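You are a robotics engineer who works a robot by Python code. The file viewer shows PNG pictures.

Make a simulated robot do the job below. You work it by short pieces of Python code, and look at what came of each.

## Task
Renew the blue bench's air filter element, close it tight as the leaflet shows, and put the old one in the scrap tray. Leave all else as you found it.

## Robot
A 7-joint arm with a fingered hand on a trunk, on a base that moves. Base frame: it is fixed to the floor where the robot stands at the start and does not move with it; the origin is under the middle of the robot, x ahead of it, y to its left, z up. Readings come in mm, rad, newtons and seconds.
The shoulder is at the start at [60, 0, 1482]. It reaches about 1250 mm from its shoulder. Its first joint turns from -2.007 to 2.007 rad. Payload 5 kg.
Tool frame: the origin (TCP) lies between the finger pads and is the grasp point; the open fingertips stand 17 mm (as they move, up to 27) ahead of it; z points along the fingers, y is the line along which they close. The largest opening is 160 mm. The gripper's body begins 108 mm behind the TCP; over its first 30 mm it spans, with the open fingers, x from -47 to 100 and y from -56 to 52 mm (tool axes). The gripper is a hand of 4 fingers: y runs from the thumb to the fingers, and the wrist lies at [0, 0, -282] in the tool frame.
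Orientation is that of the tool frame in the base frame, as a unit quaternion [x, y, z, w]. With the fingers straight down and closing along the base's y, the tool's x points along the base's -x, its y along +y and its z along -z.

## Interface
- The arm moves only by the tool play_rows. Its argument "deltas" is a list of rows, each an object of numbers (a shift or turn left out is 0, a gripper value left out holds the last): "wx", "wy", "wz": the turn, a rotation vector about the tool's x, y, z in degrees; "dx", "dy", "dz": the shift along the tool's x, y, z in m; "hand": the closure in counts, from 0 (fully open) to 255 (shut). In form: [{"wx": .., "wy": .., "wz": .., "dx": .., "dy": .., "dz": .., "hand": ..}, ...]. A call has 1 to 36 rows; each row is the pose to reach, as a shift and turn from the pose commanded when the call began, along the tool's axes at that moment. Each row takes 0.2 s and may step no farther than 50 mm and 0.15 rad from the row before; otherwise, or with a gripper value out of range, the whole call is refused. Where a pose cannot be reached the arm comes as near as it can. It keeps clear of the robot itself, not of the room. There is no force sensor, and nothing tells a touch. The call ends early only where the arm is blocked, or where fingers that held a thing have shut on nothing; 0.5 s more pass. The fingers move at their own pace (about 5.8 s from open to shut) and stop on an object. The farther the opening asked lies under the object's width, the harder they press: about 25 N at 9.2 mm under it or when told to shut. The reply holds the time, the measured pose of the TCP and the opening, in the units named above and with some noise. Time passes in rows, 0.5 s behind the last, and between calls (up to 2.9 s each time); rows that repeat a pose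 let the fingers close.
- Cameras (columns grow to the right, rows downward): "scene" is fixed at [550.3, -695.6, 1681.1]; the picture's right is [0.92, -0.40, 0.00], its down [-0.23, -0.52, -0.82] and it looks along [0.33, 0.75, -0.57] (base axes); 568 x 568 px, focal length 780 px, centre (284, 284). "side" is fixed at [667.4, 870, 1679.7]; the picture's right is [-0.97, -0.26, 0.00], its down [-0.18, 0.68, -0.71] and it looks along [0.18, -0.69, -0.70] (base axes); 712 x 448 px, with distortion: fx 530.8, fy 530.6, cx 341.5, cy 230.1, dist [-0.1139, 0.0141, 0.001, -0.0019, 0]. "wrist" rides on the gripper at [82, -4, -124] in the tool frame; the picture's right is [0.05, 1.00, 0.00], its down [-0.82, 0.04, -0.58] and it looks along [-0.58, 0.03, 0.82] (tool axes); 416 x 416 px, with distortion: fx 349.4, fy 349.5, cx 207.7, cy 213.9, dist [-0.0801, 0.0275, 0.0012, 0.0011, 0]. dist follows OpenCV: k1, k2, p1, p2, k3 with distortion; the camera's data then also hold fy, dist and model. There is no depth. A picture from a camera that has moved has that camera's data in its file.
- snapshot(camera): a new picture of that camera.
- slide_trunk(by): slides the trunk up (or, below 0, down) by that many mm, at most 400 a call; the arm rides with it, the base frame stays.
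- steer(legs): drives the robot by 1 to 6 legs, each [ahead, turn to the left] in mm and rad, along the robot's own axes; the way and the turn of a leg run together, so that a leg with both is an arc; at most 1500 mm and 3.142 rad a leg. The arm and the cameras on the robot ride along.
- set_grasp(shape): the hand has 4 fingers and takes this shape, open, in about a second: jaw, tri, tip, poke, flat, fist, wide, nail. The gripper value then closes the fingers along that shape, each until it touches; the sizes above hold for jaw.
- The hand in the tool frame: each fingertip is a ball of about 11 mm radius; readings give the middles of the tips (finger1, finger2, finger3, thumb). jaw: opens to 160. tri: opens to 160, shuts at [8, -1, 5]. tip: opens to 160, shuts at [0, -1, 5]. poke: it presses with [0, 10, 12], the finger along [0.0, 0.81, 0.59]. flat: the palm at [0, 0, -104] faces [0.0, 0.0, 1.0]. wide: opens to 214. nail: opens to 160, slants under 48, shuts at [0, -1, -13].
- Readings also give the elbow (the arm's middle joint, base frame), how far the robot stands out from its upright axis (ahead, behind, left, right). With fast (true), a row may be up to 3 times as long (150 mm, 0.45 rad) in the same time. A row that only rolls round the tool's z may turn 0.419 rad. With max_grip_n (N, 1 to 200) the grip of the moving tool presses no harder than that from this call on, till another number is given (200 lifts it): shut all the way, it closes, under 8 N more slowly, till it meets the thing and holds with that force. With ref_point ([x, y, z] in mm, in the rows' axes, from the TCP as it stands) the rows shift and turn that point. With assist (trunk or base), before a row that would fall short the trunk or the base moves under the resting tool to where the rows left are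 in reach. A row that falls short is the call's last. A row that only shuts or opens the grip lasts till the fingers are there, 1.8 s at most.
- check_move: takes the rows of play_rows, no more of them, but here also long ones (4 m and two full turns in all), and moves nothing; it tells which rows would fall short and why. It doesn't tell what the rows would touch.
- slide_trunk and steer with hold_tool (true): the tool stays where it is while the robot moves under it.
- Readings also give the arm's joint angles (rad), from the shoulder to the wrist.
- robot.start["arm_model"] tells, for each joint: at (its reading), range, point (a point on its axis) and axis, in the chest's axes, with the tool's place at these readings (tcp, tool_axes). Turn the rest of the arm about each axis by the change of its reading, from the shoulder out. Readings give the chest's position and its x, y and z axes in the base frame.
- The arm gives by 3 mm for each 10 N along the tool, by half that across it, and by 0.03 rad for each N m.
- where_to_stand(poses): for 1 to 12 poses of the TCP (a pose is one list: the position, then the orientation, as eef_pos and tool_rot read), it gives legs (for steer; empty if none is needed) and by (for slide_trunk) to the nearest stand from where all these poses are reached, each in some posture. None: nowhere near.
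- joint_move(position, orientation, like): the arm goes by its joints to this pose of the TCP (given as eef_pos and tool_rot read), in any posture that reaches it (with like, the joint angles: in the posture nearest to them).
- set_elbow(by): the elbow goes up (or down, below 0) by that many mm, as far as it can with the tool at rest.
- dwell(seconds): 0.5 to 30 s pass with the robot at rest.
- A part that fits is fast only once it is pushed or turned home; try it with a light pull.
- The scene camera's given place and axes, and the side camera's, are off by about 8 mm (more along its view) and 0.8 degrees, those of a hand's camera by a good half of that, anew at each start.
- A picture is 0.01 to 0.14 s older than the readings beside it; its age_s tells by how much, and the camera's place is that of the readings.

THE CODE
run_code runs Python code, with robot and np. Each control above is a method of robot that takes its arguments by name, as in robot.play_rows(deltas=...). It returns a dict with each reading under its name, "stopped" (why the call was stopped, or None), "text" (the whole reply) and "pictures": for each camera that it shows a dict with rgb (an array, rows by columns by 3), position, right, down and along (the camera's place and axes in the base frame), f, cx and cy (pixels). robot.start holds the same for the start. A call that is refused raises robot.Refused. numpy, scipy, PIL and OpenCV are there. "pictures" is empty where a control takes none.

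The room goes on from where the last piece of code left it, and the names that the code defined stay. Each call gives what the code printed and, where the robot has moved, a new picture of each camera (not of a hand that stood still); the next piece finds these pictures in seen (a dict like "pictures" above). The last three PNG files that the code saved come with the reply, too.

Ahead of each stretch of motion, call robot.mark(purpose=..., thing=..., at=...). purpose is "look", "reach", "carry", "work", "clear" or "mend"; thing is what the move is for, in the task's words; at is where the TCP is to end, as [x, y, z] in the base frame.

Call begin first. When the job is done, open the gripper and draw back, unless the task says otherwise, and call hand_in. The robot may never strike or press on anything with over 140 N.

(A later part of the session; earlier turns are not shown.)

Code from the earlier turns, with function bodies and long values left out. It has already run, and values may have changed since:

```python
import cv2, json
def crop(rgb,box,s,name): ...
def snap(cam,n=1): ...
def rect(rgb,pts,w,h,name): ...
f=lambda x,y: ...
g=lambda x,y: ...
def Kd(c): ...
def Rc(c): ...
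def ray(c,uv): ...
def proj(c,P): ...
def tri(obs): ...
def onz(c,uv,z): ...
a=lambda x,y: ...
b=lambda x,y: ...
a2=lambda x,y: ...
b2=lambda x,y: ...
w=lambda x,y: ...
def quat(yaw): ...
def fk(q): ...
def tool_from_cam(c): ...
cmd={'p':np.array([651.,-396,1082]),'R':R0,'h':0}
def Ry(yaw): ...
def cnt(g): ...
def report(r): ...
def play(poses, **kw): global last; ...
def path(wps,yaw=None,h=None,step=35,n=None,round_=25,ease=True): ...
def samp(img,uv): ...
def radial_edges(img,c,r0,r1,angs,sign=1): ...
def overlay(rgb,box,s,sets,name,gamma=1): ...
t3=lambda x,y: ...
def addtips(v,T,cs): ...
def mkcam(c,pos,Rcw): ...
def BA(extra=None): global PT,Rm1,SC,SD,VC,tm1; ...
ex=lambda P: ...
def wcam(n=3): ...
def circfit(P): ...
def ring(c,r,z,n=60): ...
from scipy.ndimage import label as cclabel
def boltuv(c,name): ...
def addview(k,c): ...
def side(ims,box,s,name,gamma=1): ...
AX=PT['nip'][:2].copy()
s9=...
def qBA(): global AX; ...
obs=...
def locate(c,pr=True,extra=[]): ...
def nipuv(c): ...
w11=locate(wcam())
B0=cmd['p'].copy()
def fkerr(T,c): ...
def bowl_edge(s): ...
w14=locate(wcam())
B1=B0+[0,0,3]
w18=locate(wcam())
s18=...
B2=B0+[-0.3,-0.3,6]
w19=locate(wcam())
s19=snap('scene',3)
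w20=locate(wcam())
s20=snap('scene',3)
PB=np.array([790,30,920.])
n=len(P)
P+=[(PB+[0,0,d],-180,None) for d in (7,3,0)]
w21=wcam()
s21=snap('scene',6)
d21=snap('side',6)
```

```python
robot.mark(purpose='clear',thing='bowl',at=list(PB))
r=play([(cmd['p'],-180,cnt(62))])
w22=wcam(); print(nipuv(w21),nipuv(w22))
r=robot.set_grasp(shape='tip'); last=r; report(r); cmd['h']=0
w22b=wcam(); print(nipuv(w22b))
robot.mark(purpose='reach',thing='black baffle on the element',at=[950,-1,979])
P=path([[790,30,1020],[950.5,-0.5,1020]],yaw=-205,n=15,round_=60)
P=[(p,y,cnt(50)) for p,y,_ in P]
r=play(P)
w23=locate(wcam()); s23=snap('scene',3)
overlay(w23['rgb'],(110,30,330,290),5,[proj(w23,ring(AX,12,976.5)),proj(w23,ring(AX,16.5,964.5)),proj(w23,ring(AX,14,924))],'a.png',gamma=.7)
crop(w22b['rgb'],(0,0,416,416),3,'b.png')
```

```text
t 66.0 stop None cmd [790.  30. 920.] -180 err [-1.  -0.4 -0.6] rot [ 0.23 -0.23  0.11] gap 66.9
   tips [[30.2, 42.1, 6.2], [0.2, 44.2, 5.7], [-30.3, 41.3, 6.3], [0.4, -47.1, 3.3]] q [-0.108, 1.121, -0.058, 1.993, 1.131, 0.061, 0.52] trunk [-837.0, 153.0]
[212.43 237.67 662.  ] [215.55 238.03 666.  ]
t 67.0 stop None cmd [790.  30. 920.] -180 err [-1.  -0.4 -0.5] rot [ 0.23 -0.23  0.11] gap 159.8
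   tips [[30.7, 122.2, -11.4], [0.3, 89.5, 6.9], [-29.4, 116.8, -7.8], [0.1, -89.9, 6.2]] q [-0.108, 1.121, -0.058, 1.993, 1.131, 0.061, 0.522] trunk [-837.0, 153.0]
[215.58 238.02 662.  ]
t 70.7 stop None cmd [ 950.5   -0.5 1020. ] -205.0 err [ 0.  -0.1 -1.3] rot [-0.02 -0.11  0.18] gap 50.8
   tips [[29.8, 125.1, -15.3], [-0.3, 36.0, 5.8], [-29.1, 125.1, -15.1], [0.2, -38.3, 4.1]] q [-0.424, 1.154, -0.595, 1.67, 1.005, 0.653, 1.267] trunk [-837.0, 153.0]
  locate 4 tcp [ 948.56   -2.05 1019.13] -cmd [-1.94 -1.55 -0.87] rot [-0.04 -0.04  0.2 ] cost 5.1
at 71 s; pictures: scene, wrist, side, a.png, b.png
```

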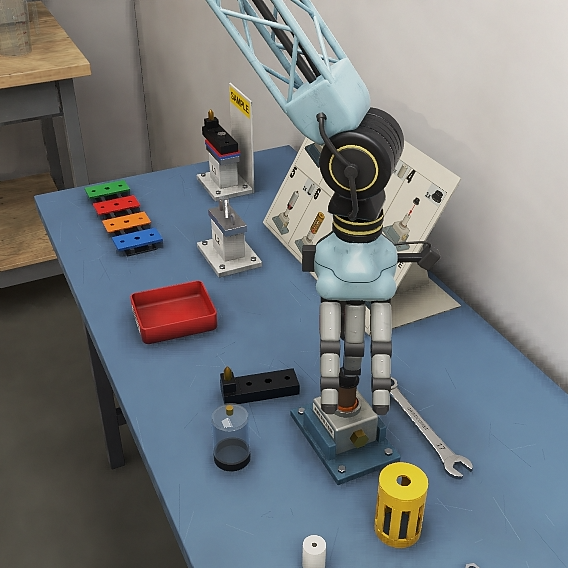

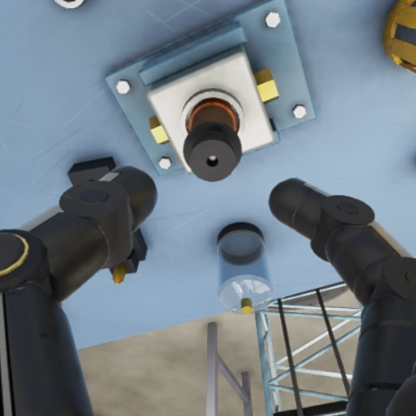

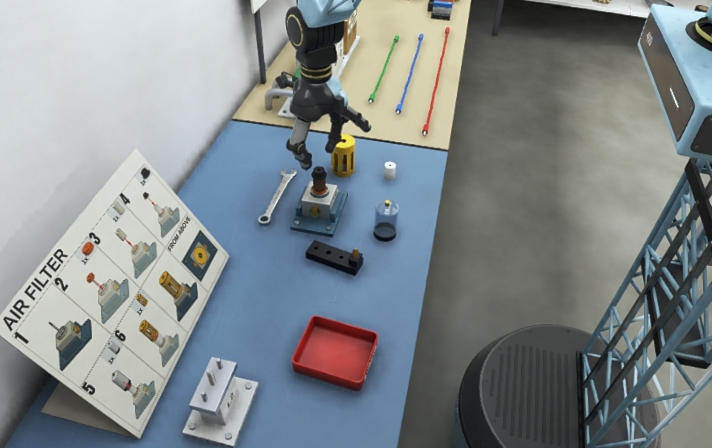

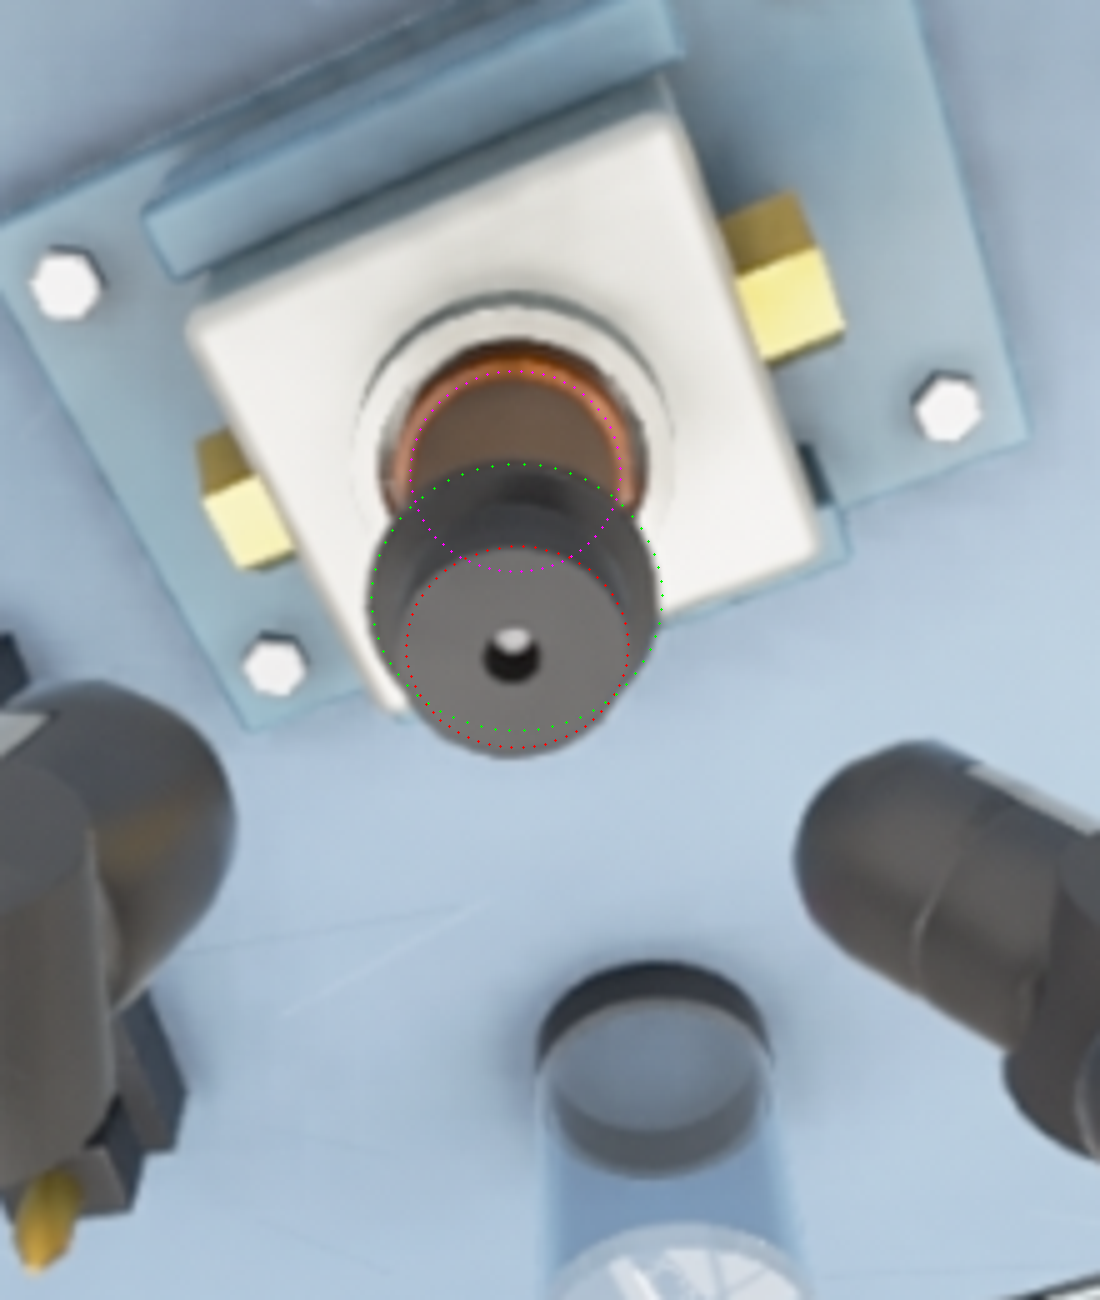

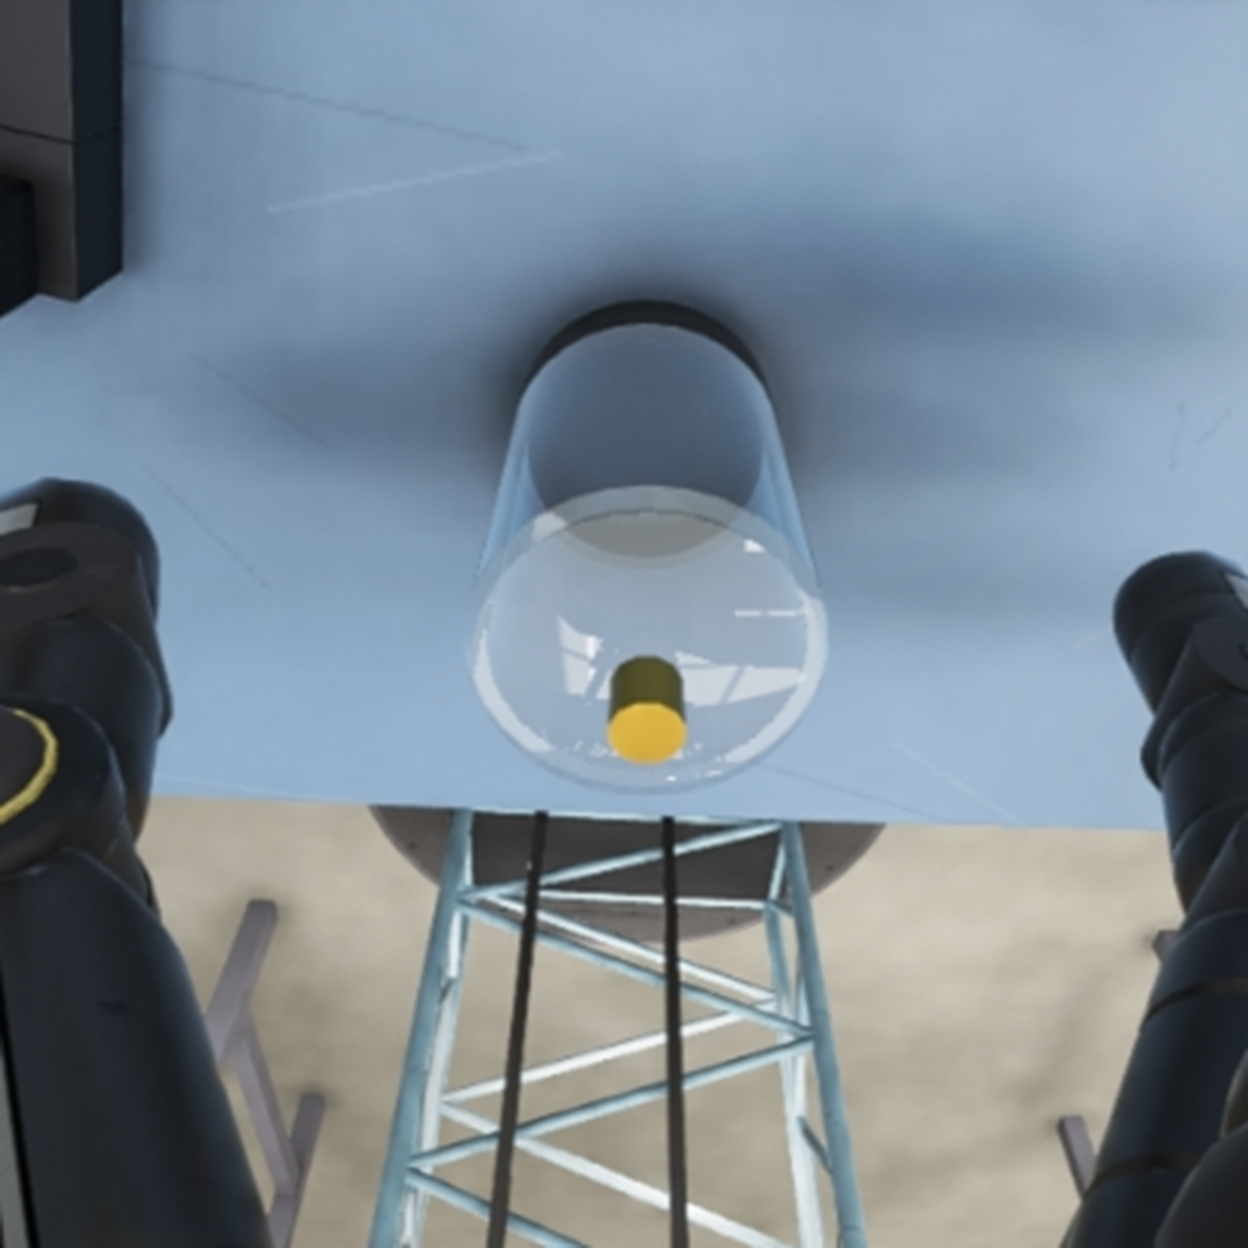

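```python
c5=lambda x,y:(110+x/5,30+y/5); c35=lambda x,y:(110+x/3.5,30+y/3.5)
addview('w23',w23); obs+=[('w23','hole',c5(512,655),.3),('sc','hole',(300+425/9,330+378/9),.3),('sd','hole',(280+271/7,120+348/7),.4),('w9','hole',t3(636,416),.5)]
addview('w11',w11); obs+=[('w11','hole',c35(369,584),.4),('w11','nip',c35(372,743),.3)]
addview('w19',w19); obs+=[('w19','hole',c35(358,561),.4),('w19','blackhole',c35(180,758),.4),('w19','bh2',c35(264,816),.4),('w19','bh3',c35(342,870),.4)]
addview('w14',w14) if False else None
addview('w20',w20); obs+=[('w20','hole',c35(364,535),.4)]
ex0=ex
ex=lambda P:ex0(P)+list((P['nip'][:2]-P['hole'][:2])/.2)
qBA(); print(PT['hole'])
r=play(path([[AX[0]+1.3,AX[1]+1.4,980]],yaw=-240,h=cnt(42),n=6))
w24=locate(wcam())
overlay(w24['rgb'],(110,30,330,290),5,[proj(w24,ring(AX,12.5,PT['hole'][2])),proj(w24,ring(AX,16.5,964.5)),proj(w24,ring(AX,14,924))],'a.png',gamma=.7)
print('axis in tool',w24['R'].inv().apply(PT['hole']-w24['tcp']))
```

```text
w20 boltNear-y [-0.64  0.19]
48.97273215455472 [ 3.37 -3.36 -4.4   0.62 -0.02 -0.32  0.54 -3.02 -4.55 -0.19  0.05  0.17 -0.98  6.07  7.17 -0.33  0.22  0.19 -0.4 ]
[[ 0.01 -0.09 -0.07 -0.01  0.02 -0.03]
 [ 0.   -0.24 -0.04 -0.04 -0.01 -0.05]
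 [ 0.5   0.79  0.01  0.08 -0.    0.03]
 [-0.39  2.31 -0.38  0.04  0.04  0.02]
 [ 0.09  0.72  0.65  0.06 -0.04 -0.02]
 [ 0.6   0.05  0.08 -0.   -0.04  0.  ]
 [-0.71 -0.5  -0.06 -0.03  0.03 -0.05]
 [ 0.67  0.24 -0.55  0.   -0.09 -0.  ]
 [-1.1  -0.89  0.1   0.11  0.12 -0.01]
 [-0.4   0.2   0.73 -0.04 -0.06  0.02]
 [-0.02 -1.39  0.17 -0.05 -0.    0.06]
 [ 0.57 -0.46 -0.58 -0.05  0.04 -0.03]]
elem [ 820.12 -174.15  888.52]
guardtop [ 950.34   -0.18 1003.57]
hole [950.25  -0.14 976.47]
nip [ 950.27   -0.22 1008.48]
nut [ 990.13 -263.6   857.65]
tc [ 687.77 -327.06  850.25]
tc2 [1315.02 -311.89  850.39]
x1 [1016.19 -160.12  850.23]

[950.25  -0.14 976.47]
t 72.3 stop None cmd [951.57   1.18 980.  ] -240.0 err [-1.17  1.22 -0.9 ] rot [0.   0.   0.16] gap 42.5
   tips [[29.8, 125.1, -15.3], [0.1, 30.7, 6.4], [-30.4, 119.9, -9.4], [0.1, -32.5, 4.3]] q [-0.461, 1.253, -0.648, 1.628, 1.134, 0.688, 1.817] trunk [-837.0, 153.0]
  locate 2 tcp [950.31   0.87 978.88] -cmd [-1.26 -0.32 -1.12] rot [-0.03  0.    0.15] cost 1.3
axis in tool [0.84 0.55 2.41]
at 72 s; pictures: scene, wrist, side, a.png
```

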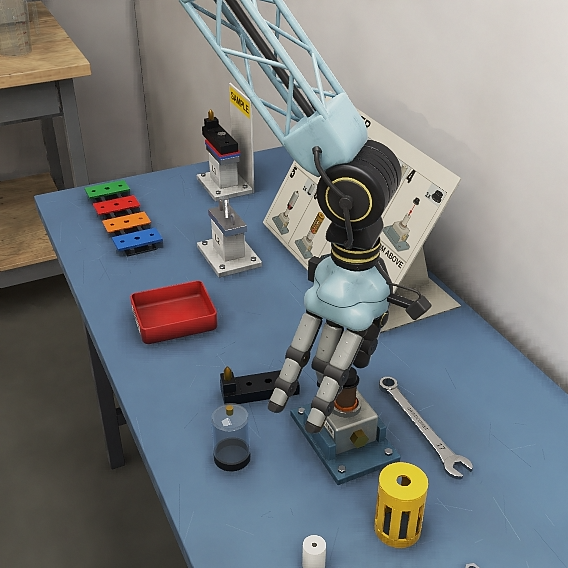

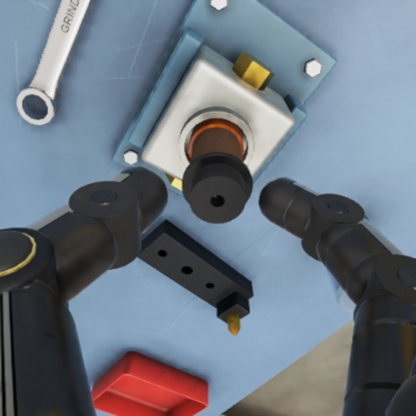

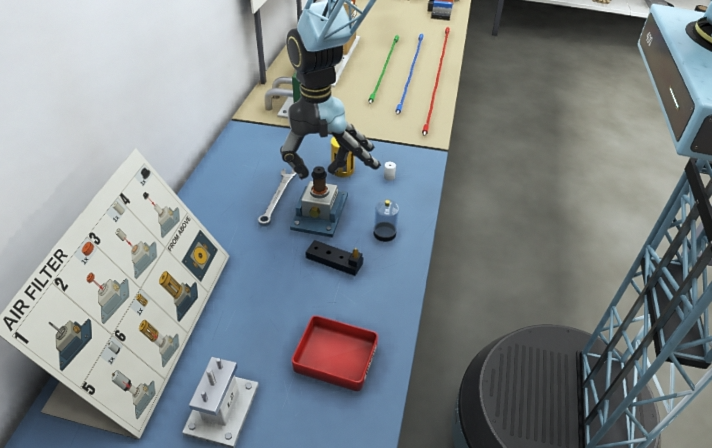

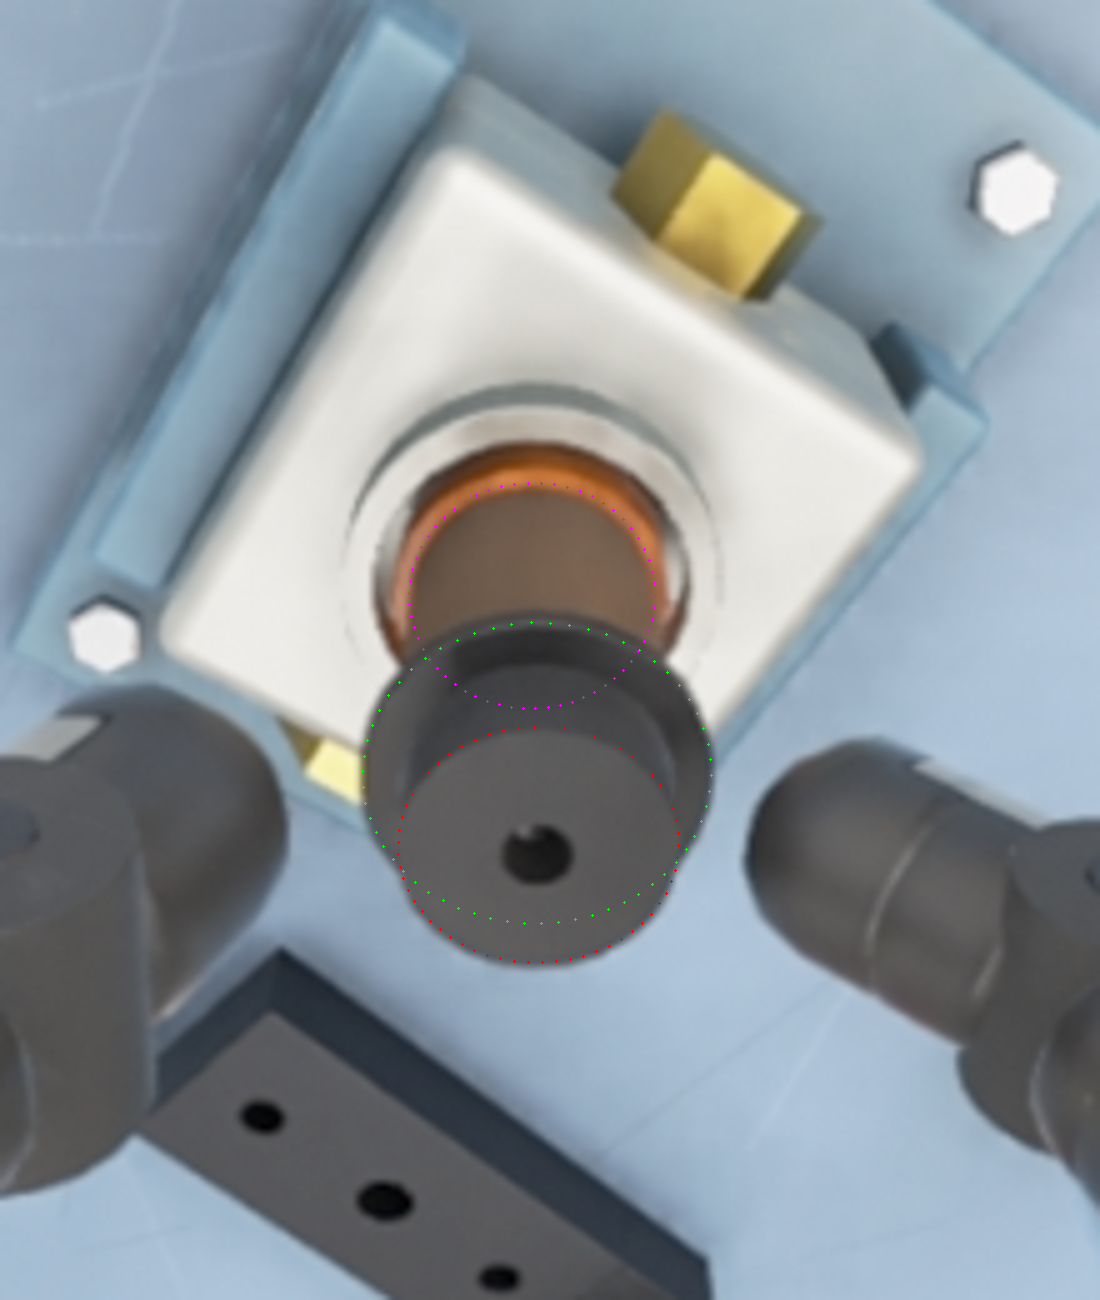

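```python
def darkhole(c,guess=(217,201),h=12):
    im=c['rgb'].mean(2);u,v=int(guess[0]),int(guess[1]);pt=cv2.resize(im[v-h:v+h,u-h:u+h],None,fx=4,fy=4,interpolation=cv2.INTER_CUBIC)
    th=(np.percentile(pt,5)+np.percentile(pt,65))/2
    L,n=cclabel(pt<th);k=np.argmax(np.bincount(L.ravel())[1:])+1;m=(L==k).astype(np.uint8)
    hull=cv2.convexHull(np.c_[np.nonzero(m)[::-1]].astype(np.int32));M=cv2.moments(hull)
    return np.array([u-h+(M['m10']/M['m00']+.5)/4,v-h+(M['m01']/M['m00']+.5)/4])
C0=np.array([951.3,0.3,980.])
robot.mark(purpose='work',thing='black baffle (unscrew)',at=list(C0))
r=play([(C0,-240,None),(C0,-240,255)],max_grip_n=22)
w25=locate(wcam()); print(darkhole(w24),darkhole(w25),proj(w25,PT['hole']))
r=play(path([C0+[0,0,2]],yaw=-150,n=7))
w26=locate(wcam()); s26=snap('scene',3); print(darkhole(w26),proj(w26,PT['hole']))
side([w25['rgb'],w26['rgb']],(140,80,300,260),5,'a.png',gamma=.7);side([s21['rgb'],s26['rgb']],(300,330,400,460),7,'b.png',gamma=.7)
```

```text
t 74.4 stop None cmd [951.3   0.3 980. ] -240 err [-1.7  1.6 -2.2] rot [0.06 0.1  0.1 ] gap 23.3
   tips [[30.6, 112.1, -5.1], [-0.2, 22.1, 5.0], [-29.7, 106.5, -1.1], [0.3, -21.6, 3.3]] q [-0.461, 1.253, -0.648, 1.63, 1.133, 0.688, 1.817] trunk [-837.0, 153.0]
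  locate 2 tcp [950.33   0.04 978.87] -cmd [-0.97 -0.26 -1.13] rot [0.03 0.08 0.12] cost 2.8
[217.62 201.08] [216.84 201.88] [[216.63 201.51]]
t 76.3 stop None cmd [951.3   0.3 982. ] -150.0 err [-2.8  0.6 -2.4] rot [0.   0.   0.49] gap 22.6
   tips [[30.4, 94.3, 3.3], [-0.5, 21.1, 5.7], [-30.2, 102.9, 2.3], [-0.5, -21.7, 2.4]] q [-0.276, 1.15, -0.375, 1.635, 0.757, 0.506, 0.464] trunk [-837.0, 153.0]
  locate 2 tcp [950.82  -0.12 979.47] -cmd [-0.48 -0.42 -2.53] rot [-0.05 -0.06  0.22] cost 4.7
[215.03 201.9 ] [[215.55 201.87]]
at 76 s; pictures: scene, wrist, side, a.png, b.png
```

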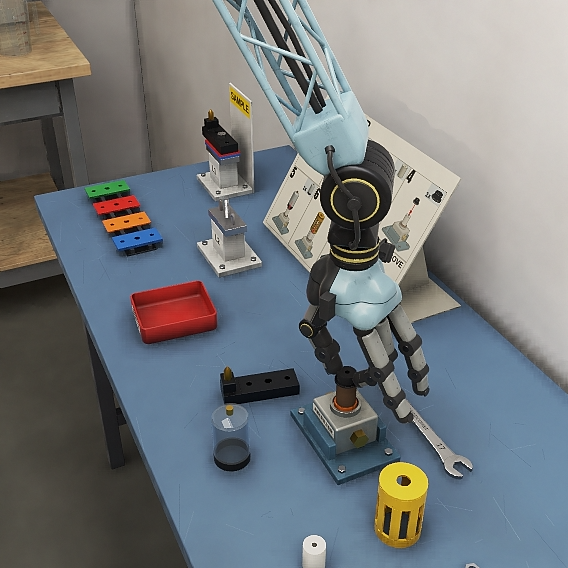

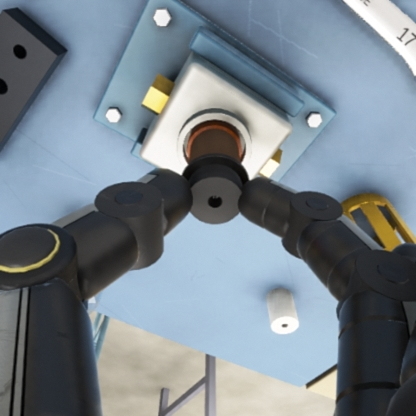

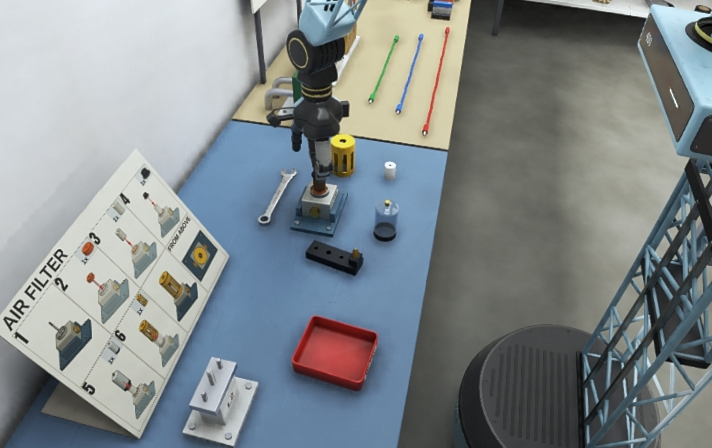

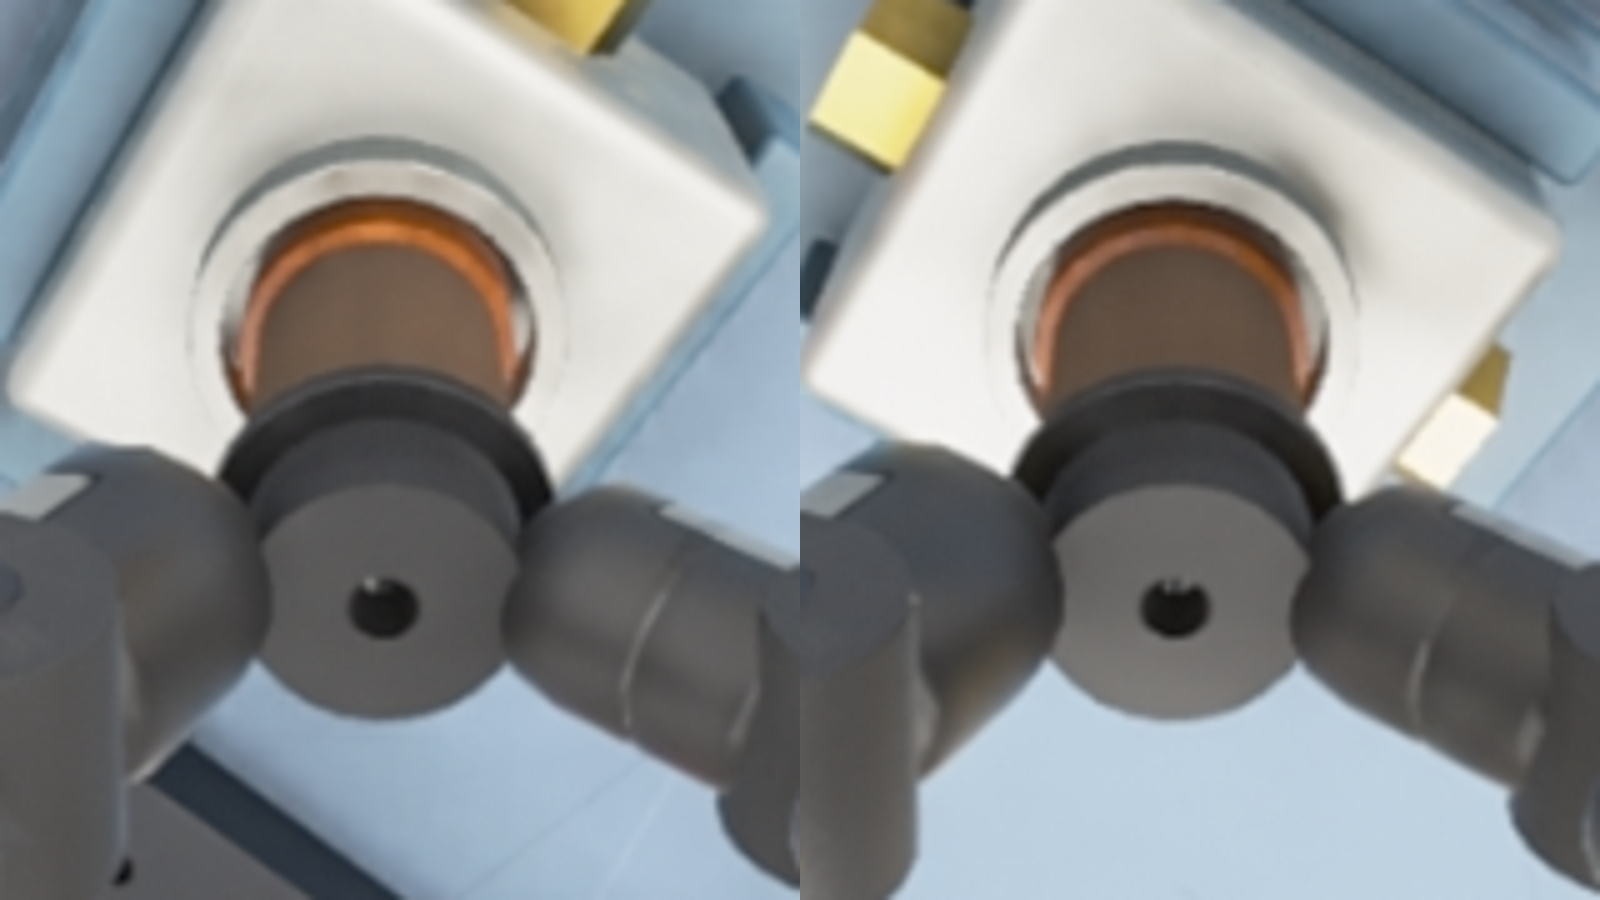

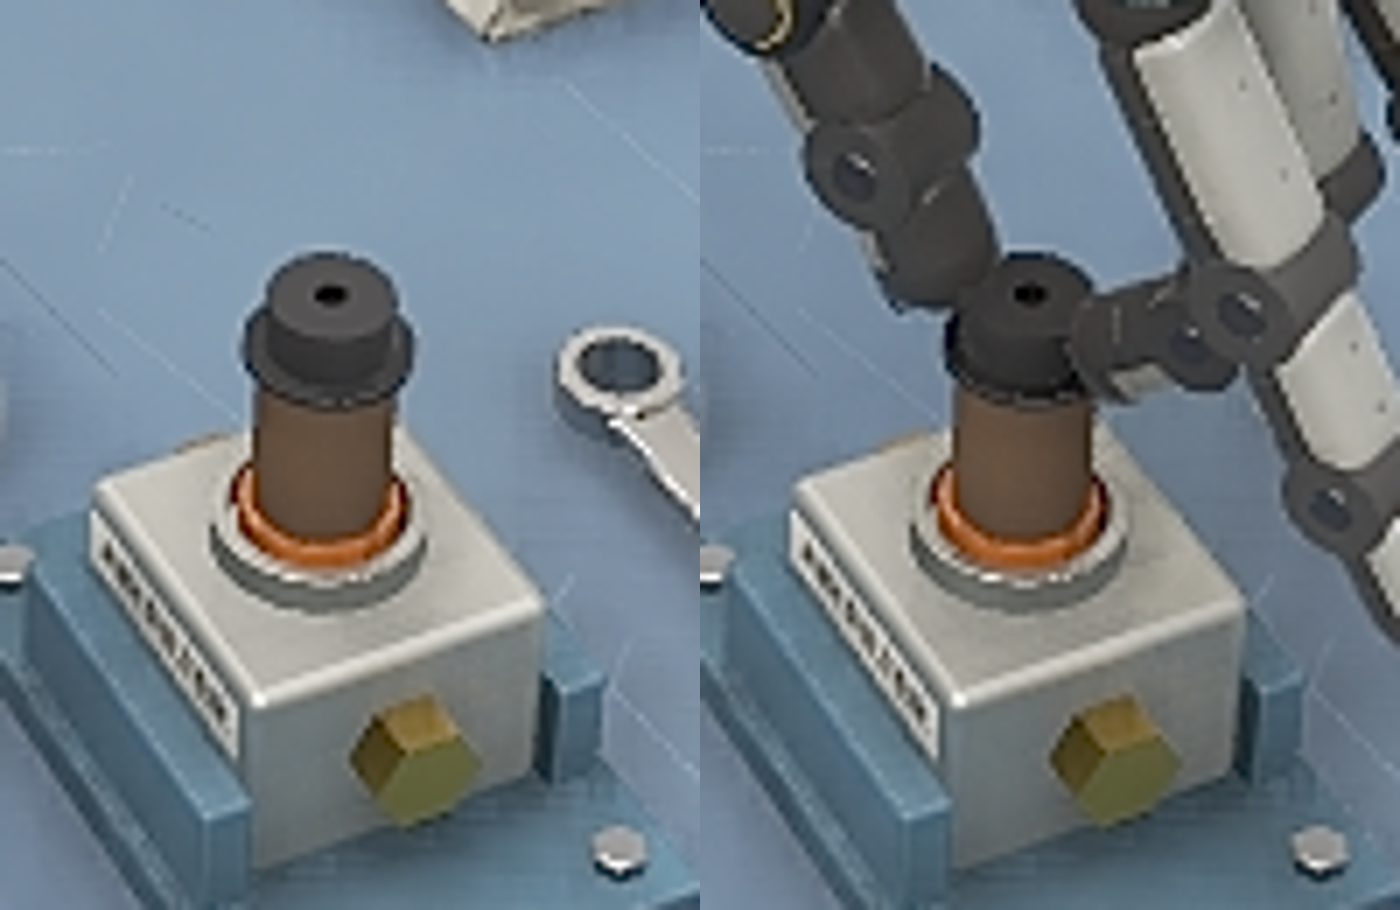

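```python
def shole(s):
    im=s['rgb'].mean(2)[364:378,341:354]; up=cv2.resize(im,None,fx=8,fy=8,interpolation=cv2.INTER_CUBIC)
    sub=up[24:88,28:76]; wgt=np.clip(np.percentile(sub,45)-sub,0,None); yy,xx=np.mgrid[:sub.shape[0],:sub.shape[1]]
    return np.array([341+(28+(wgt*xx).sum()/wgt.sum()+.5)/8,364+(24+(wgt*yy).sum()/wgt.sum()+.5)/8])
print(shole(s21),shole(s26))
r=play(path([C0+[0,0,3]],yaw=-10,n=10))
w27=locate(wcam()); s27=snap('scene',3); print(darkhole(w27),proj(w27,PT['hole']),shole(s27))
side([w26['rgb'],w27['rgb']],(140,80,300,260),5,'a.png',gamma=.7);side([s21['rgb'],s27['rgb']],(300,330,400,460),7,'b.png',gamma=.7)
```

```text
[347.38 371.95] [347.22 371.69]
t 78.6 stop None cmd [951.3   0.3 983. ] -10.0 err [-1.3 -0.4 -2.9] rot [-0.24 -0.09  0.24] gap 22.5
   tips [[30.4, 94.3, 3.3], [-0.5, 21.1, 5.7], [-30.2, 102.9, 2.3], [-0.3, -21.8, 3.8]] q [0.056, 1.105, 0.077, 1.637, -0.185, 0.407, -1.25] trunk [-837.0, 153.0]
  locate 3 tcp [950.54   0.23 980.6 ] -cmd [-0.76 -0.07 -2.4 ] rot [-0.21 -0.09 -0.35] cost 5.5
[214.91 200.  ] [[215.38 199.12]] [346.85 369.56]
at 79 s; pictures: scene, wrist, side, a.png, b.png
```

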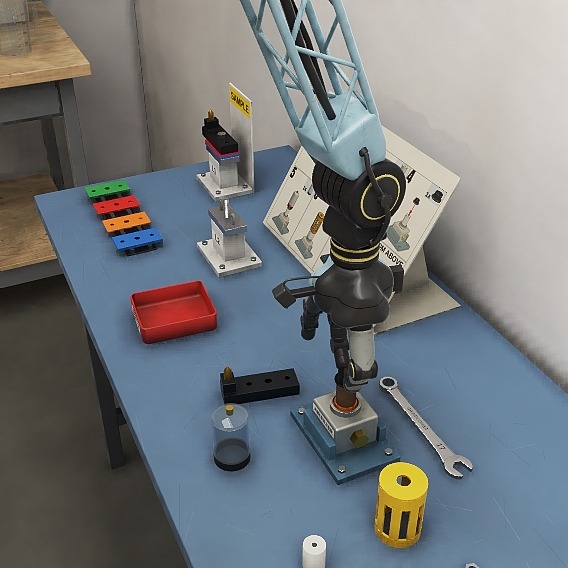

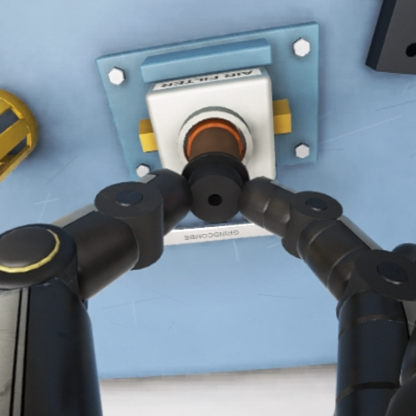

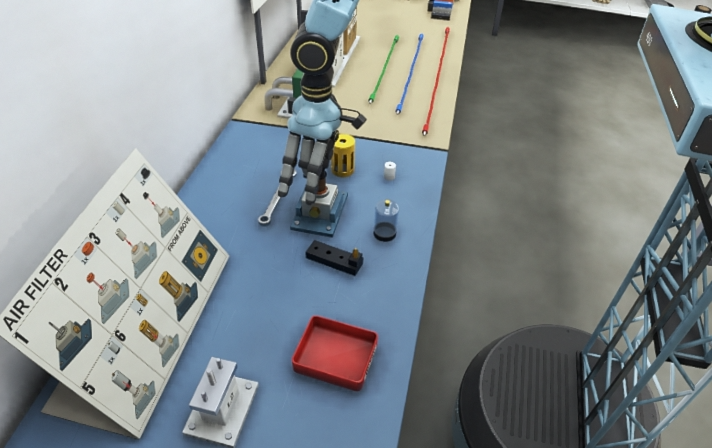

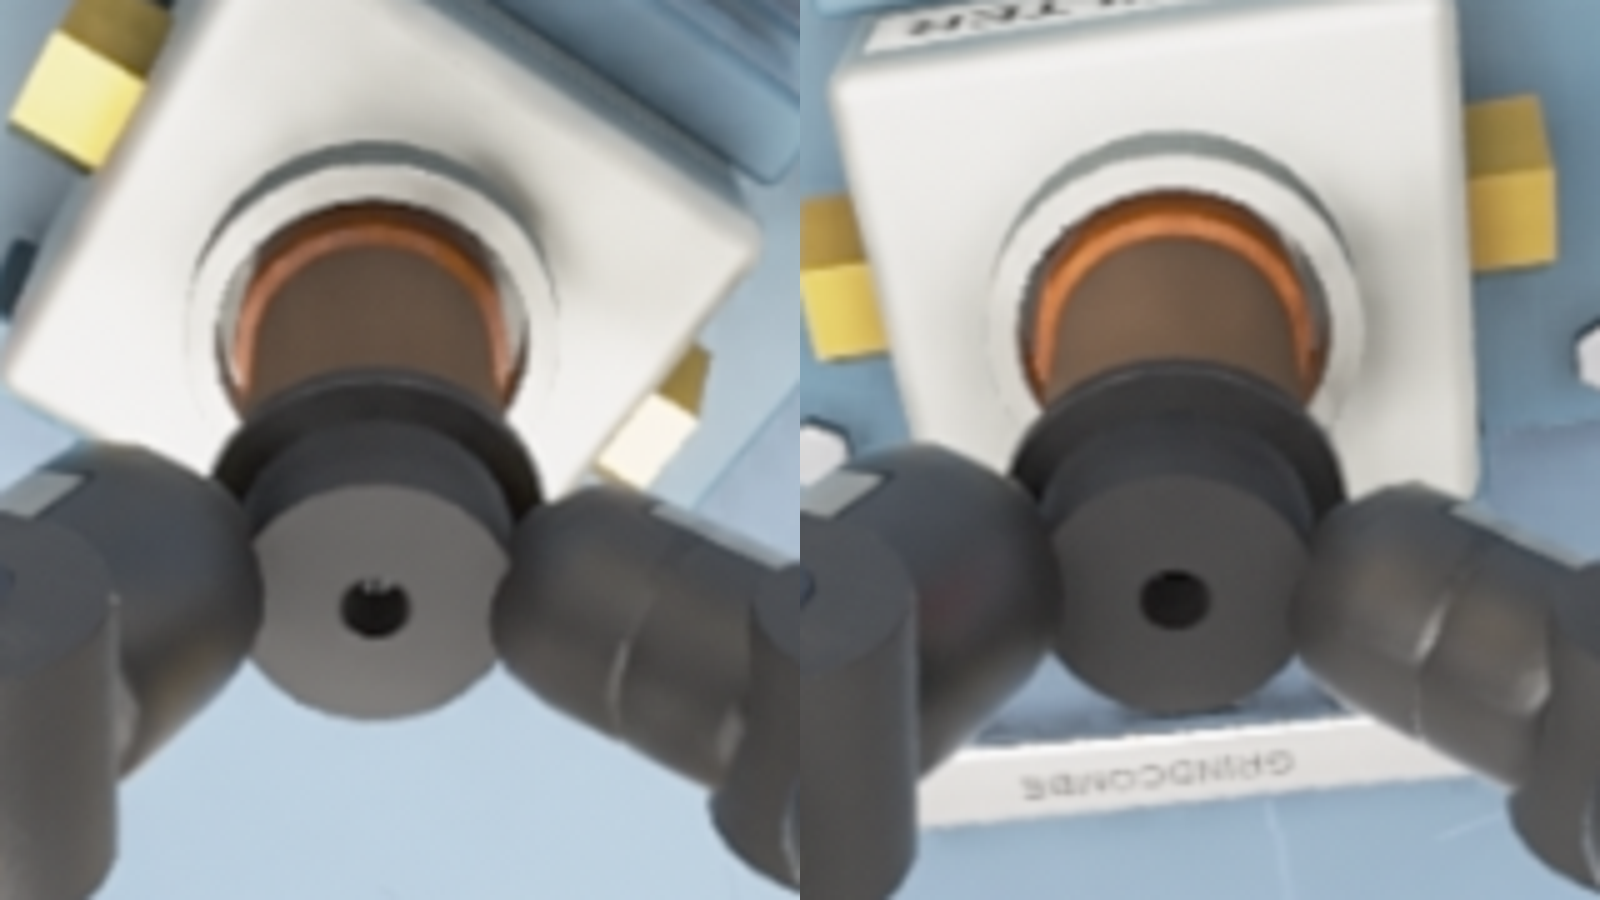

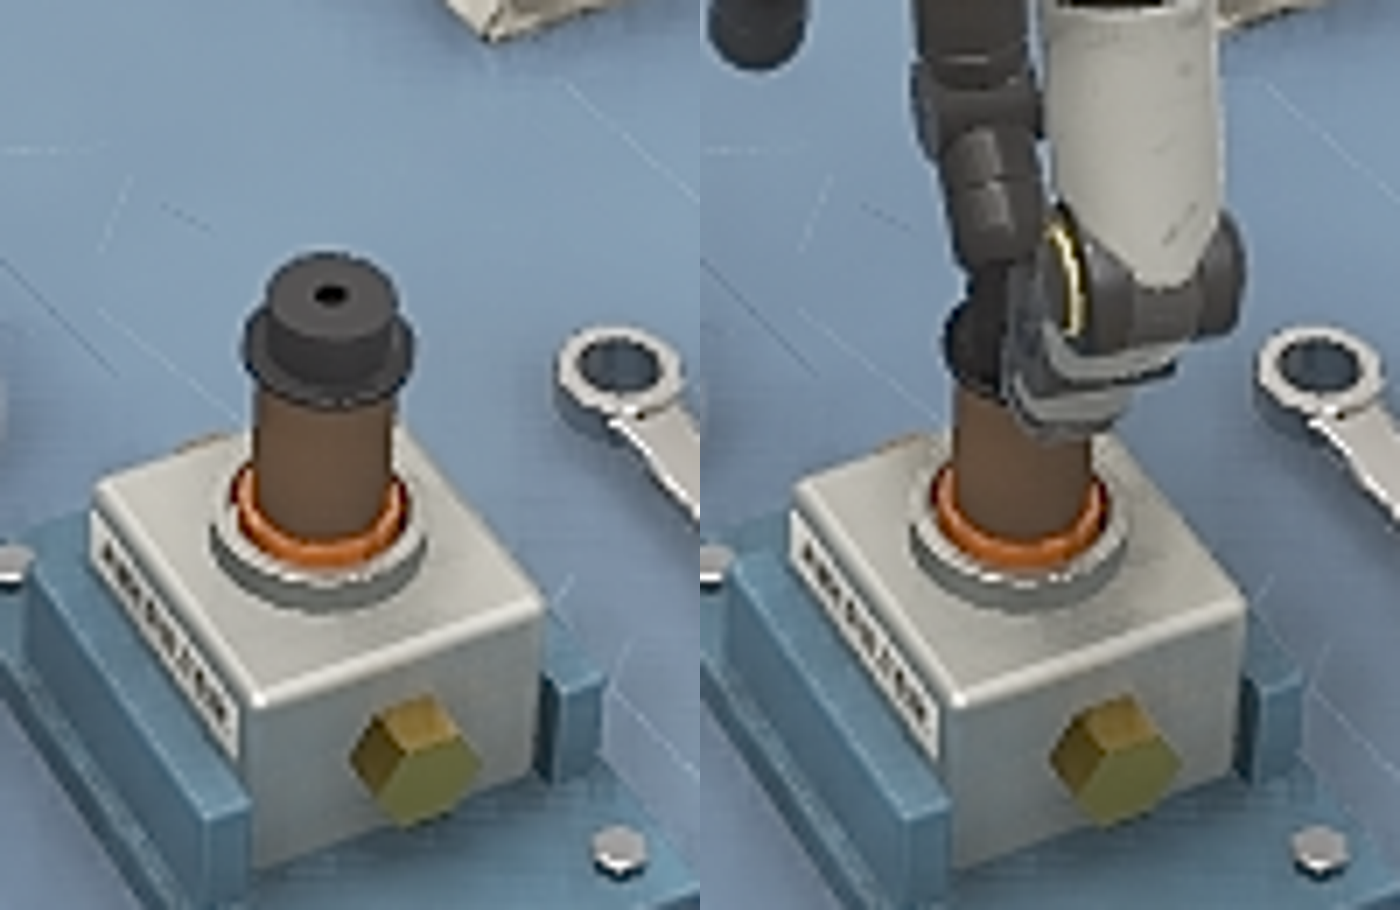

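```python
r=play(path([C0+[0,0,3]],yaw=120,n=9))
w28=locate(wcam()); s28=snap('scene',3); print(darkhole(w28),proj(w28,PT['hole']),shole(s28))
side([w25['rgb'],w28['rgb']],(140,80,300,260),5,'a.png',gamma=.7);side([s21['rgb'],s28['rgb']],(300,330,400,460),7,'b.png',gamma=.7)
```

```text
t 80.9 stop None cmd [951.3   0.3 983. ] 120.0 err [ 0.1 -0.2 -2.2] rot [0.06 0.1  0.25] gap 22.4
   tips [[30.4, 94.3, 3.3], [-0.5, 21.1, 5.7], [-30.2, 102.9, 2.3], [-0.5, -22.3, 2.9]] q [0.394, 1.203, 0.548, 1.635, -1.005, 0.613, -2.939] trunk [-837.0, 153.0]
  locate 2 tcp [950.56  -0.98 981.28] -cmd [-0.74 -1.28 -1.72] rot [0.02 0.12 0.09] cost 1.6
[215.59 201.74] [[215.71 200.4 ]] [348.38 372.49]
at 81 s; pictures: scene, wrist, side, a.png, b.png
```

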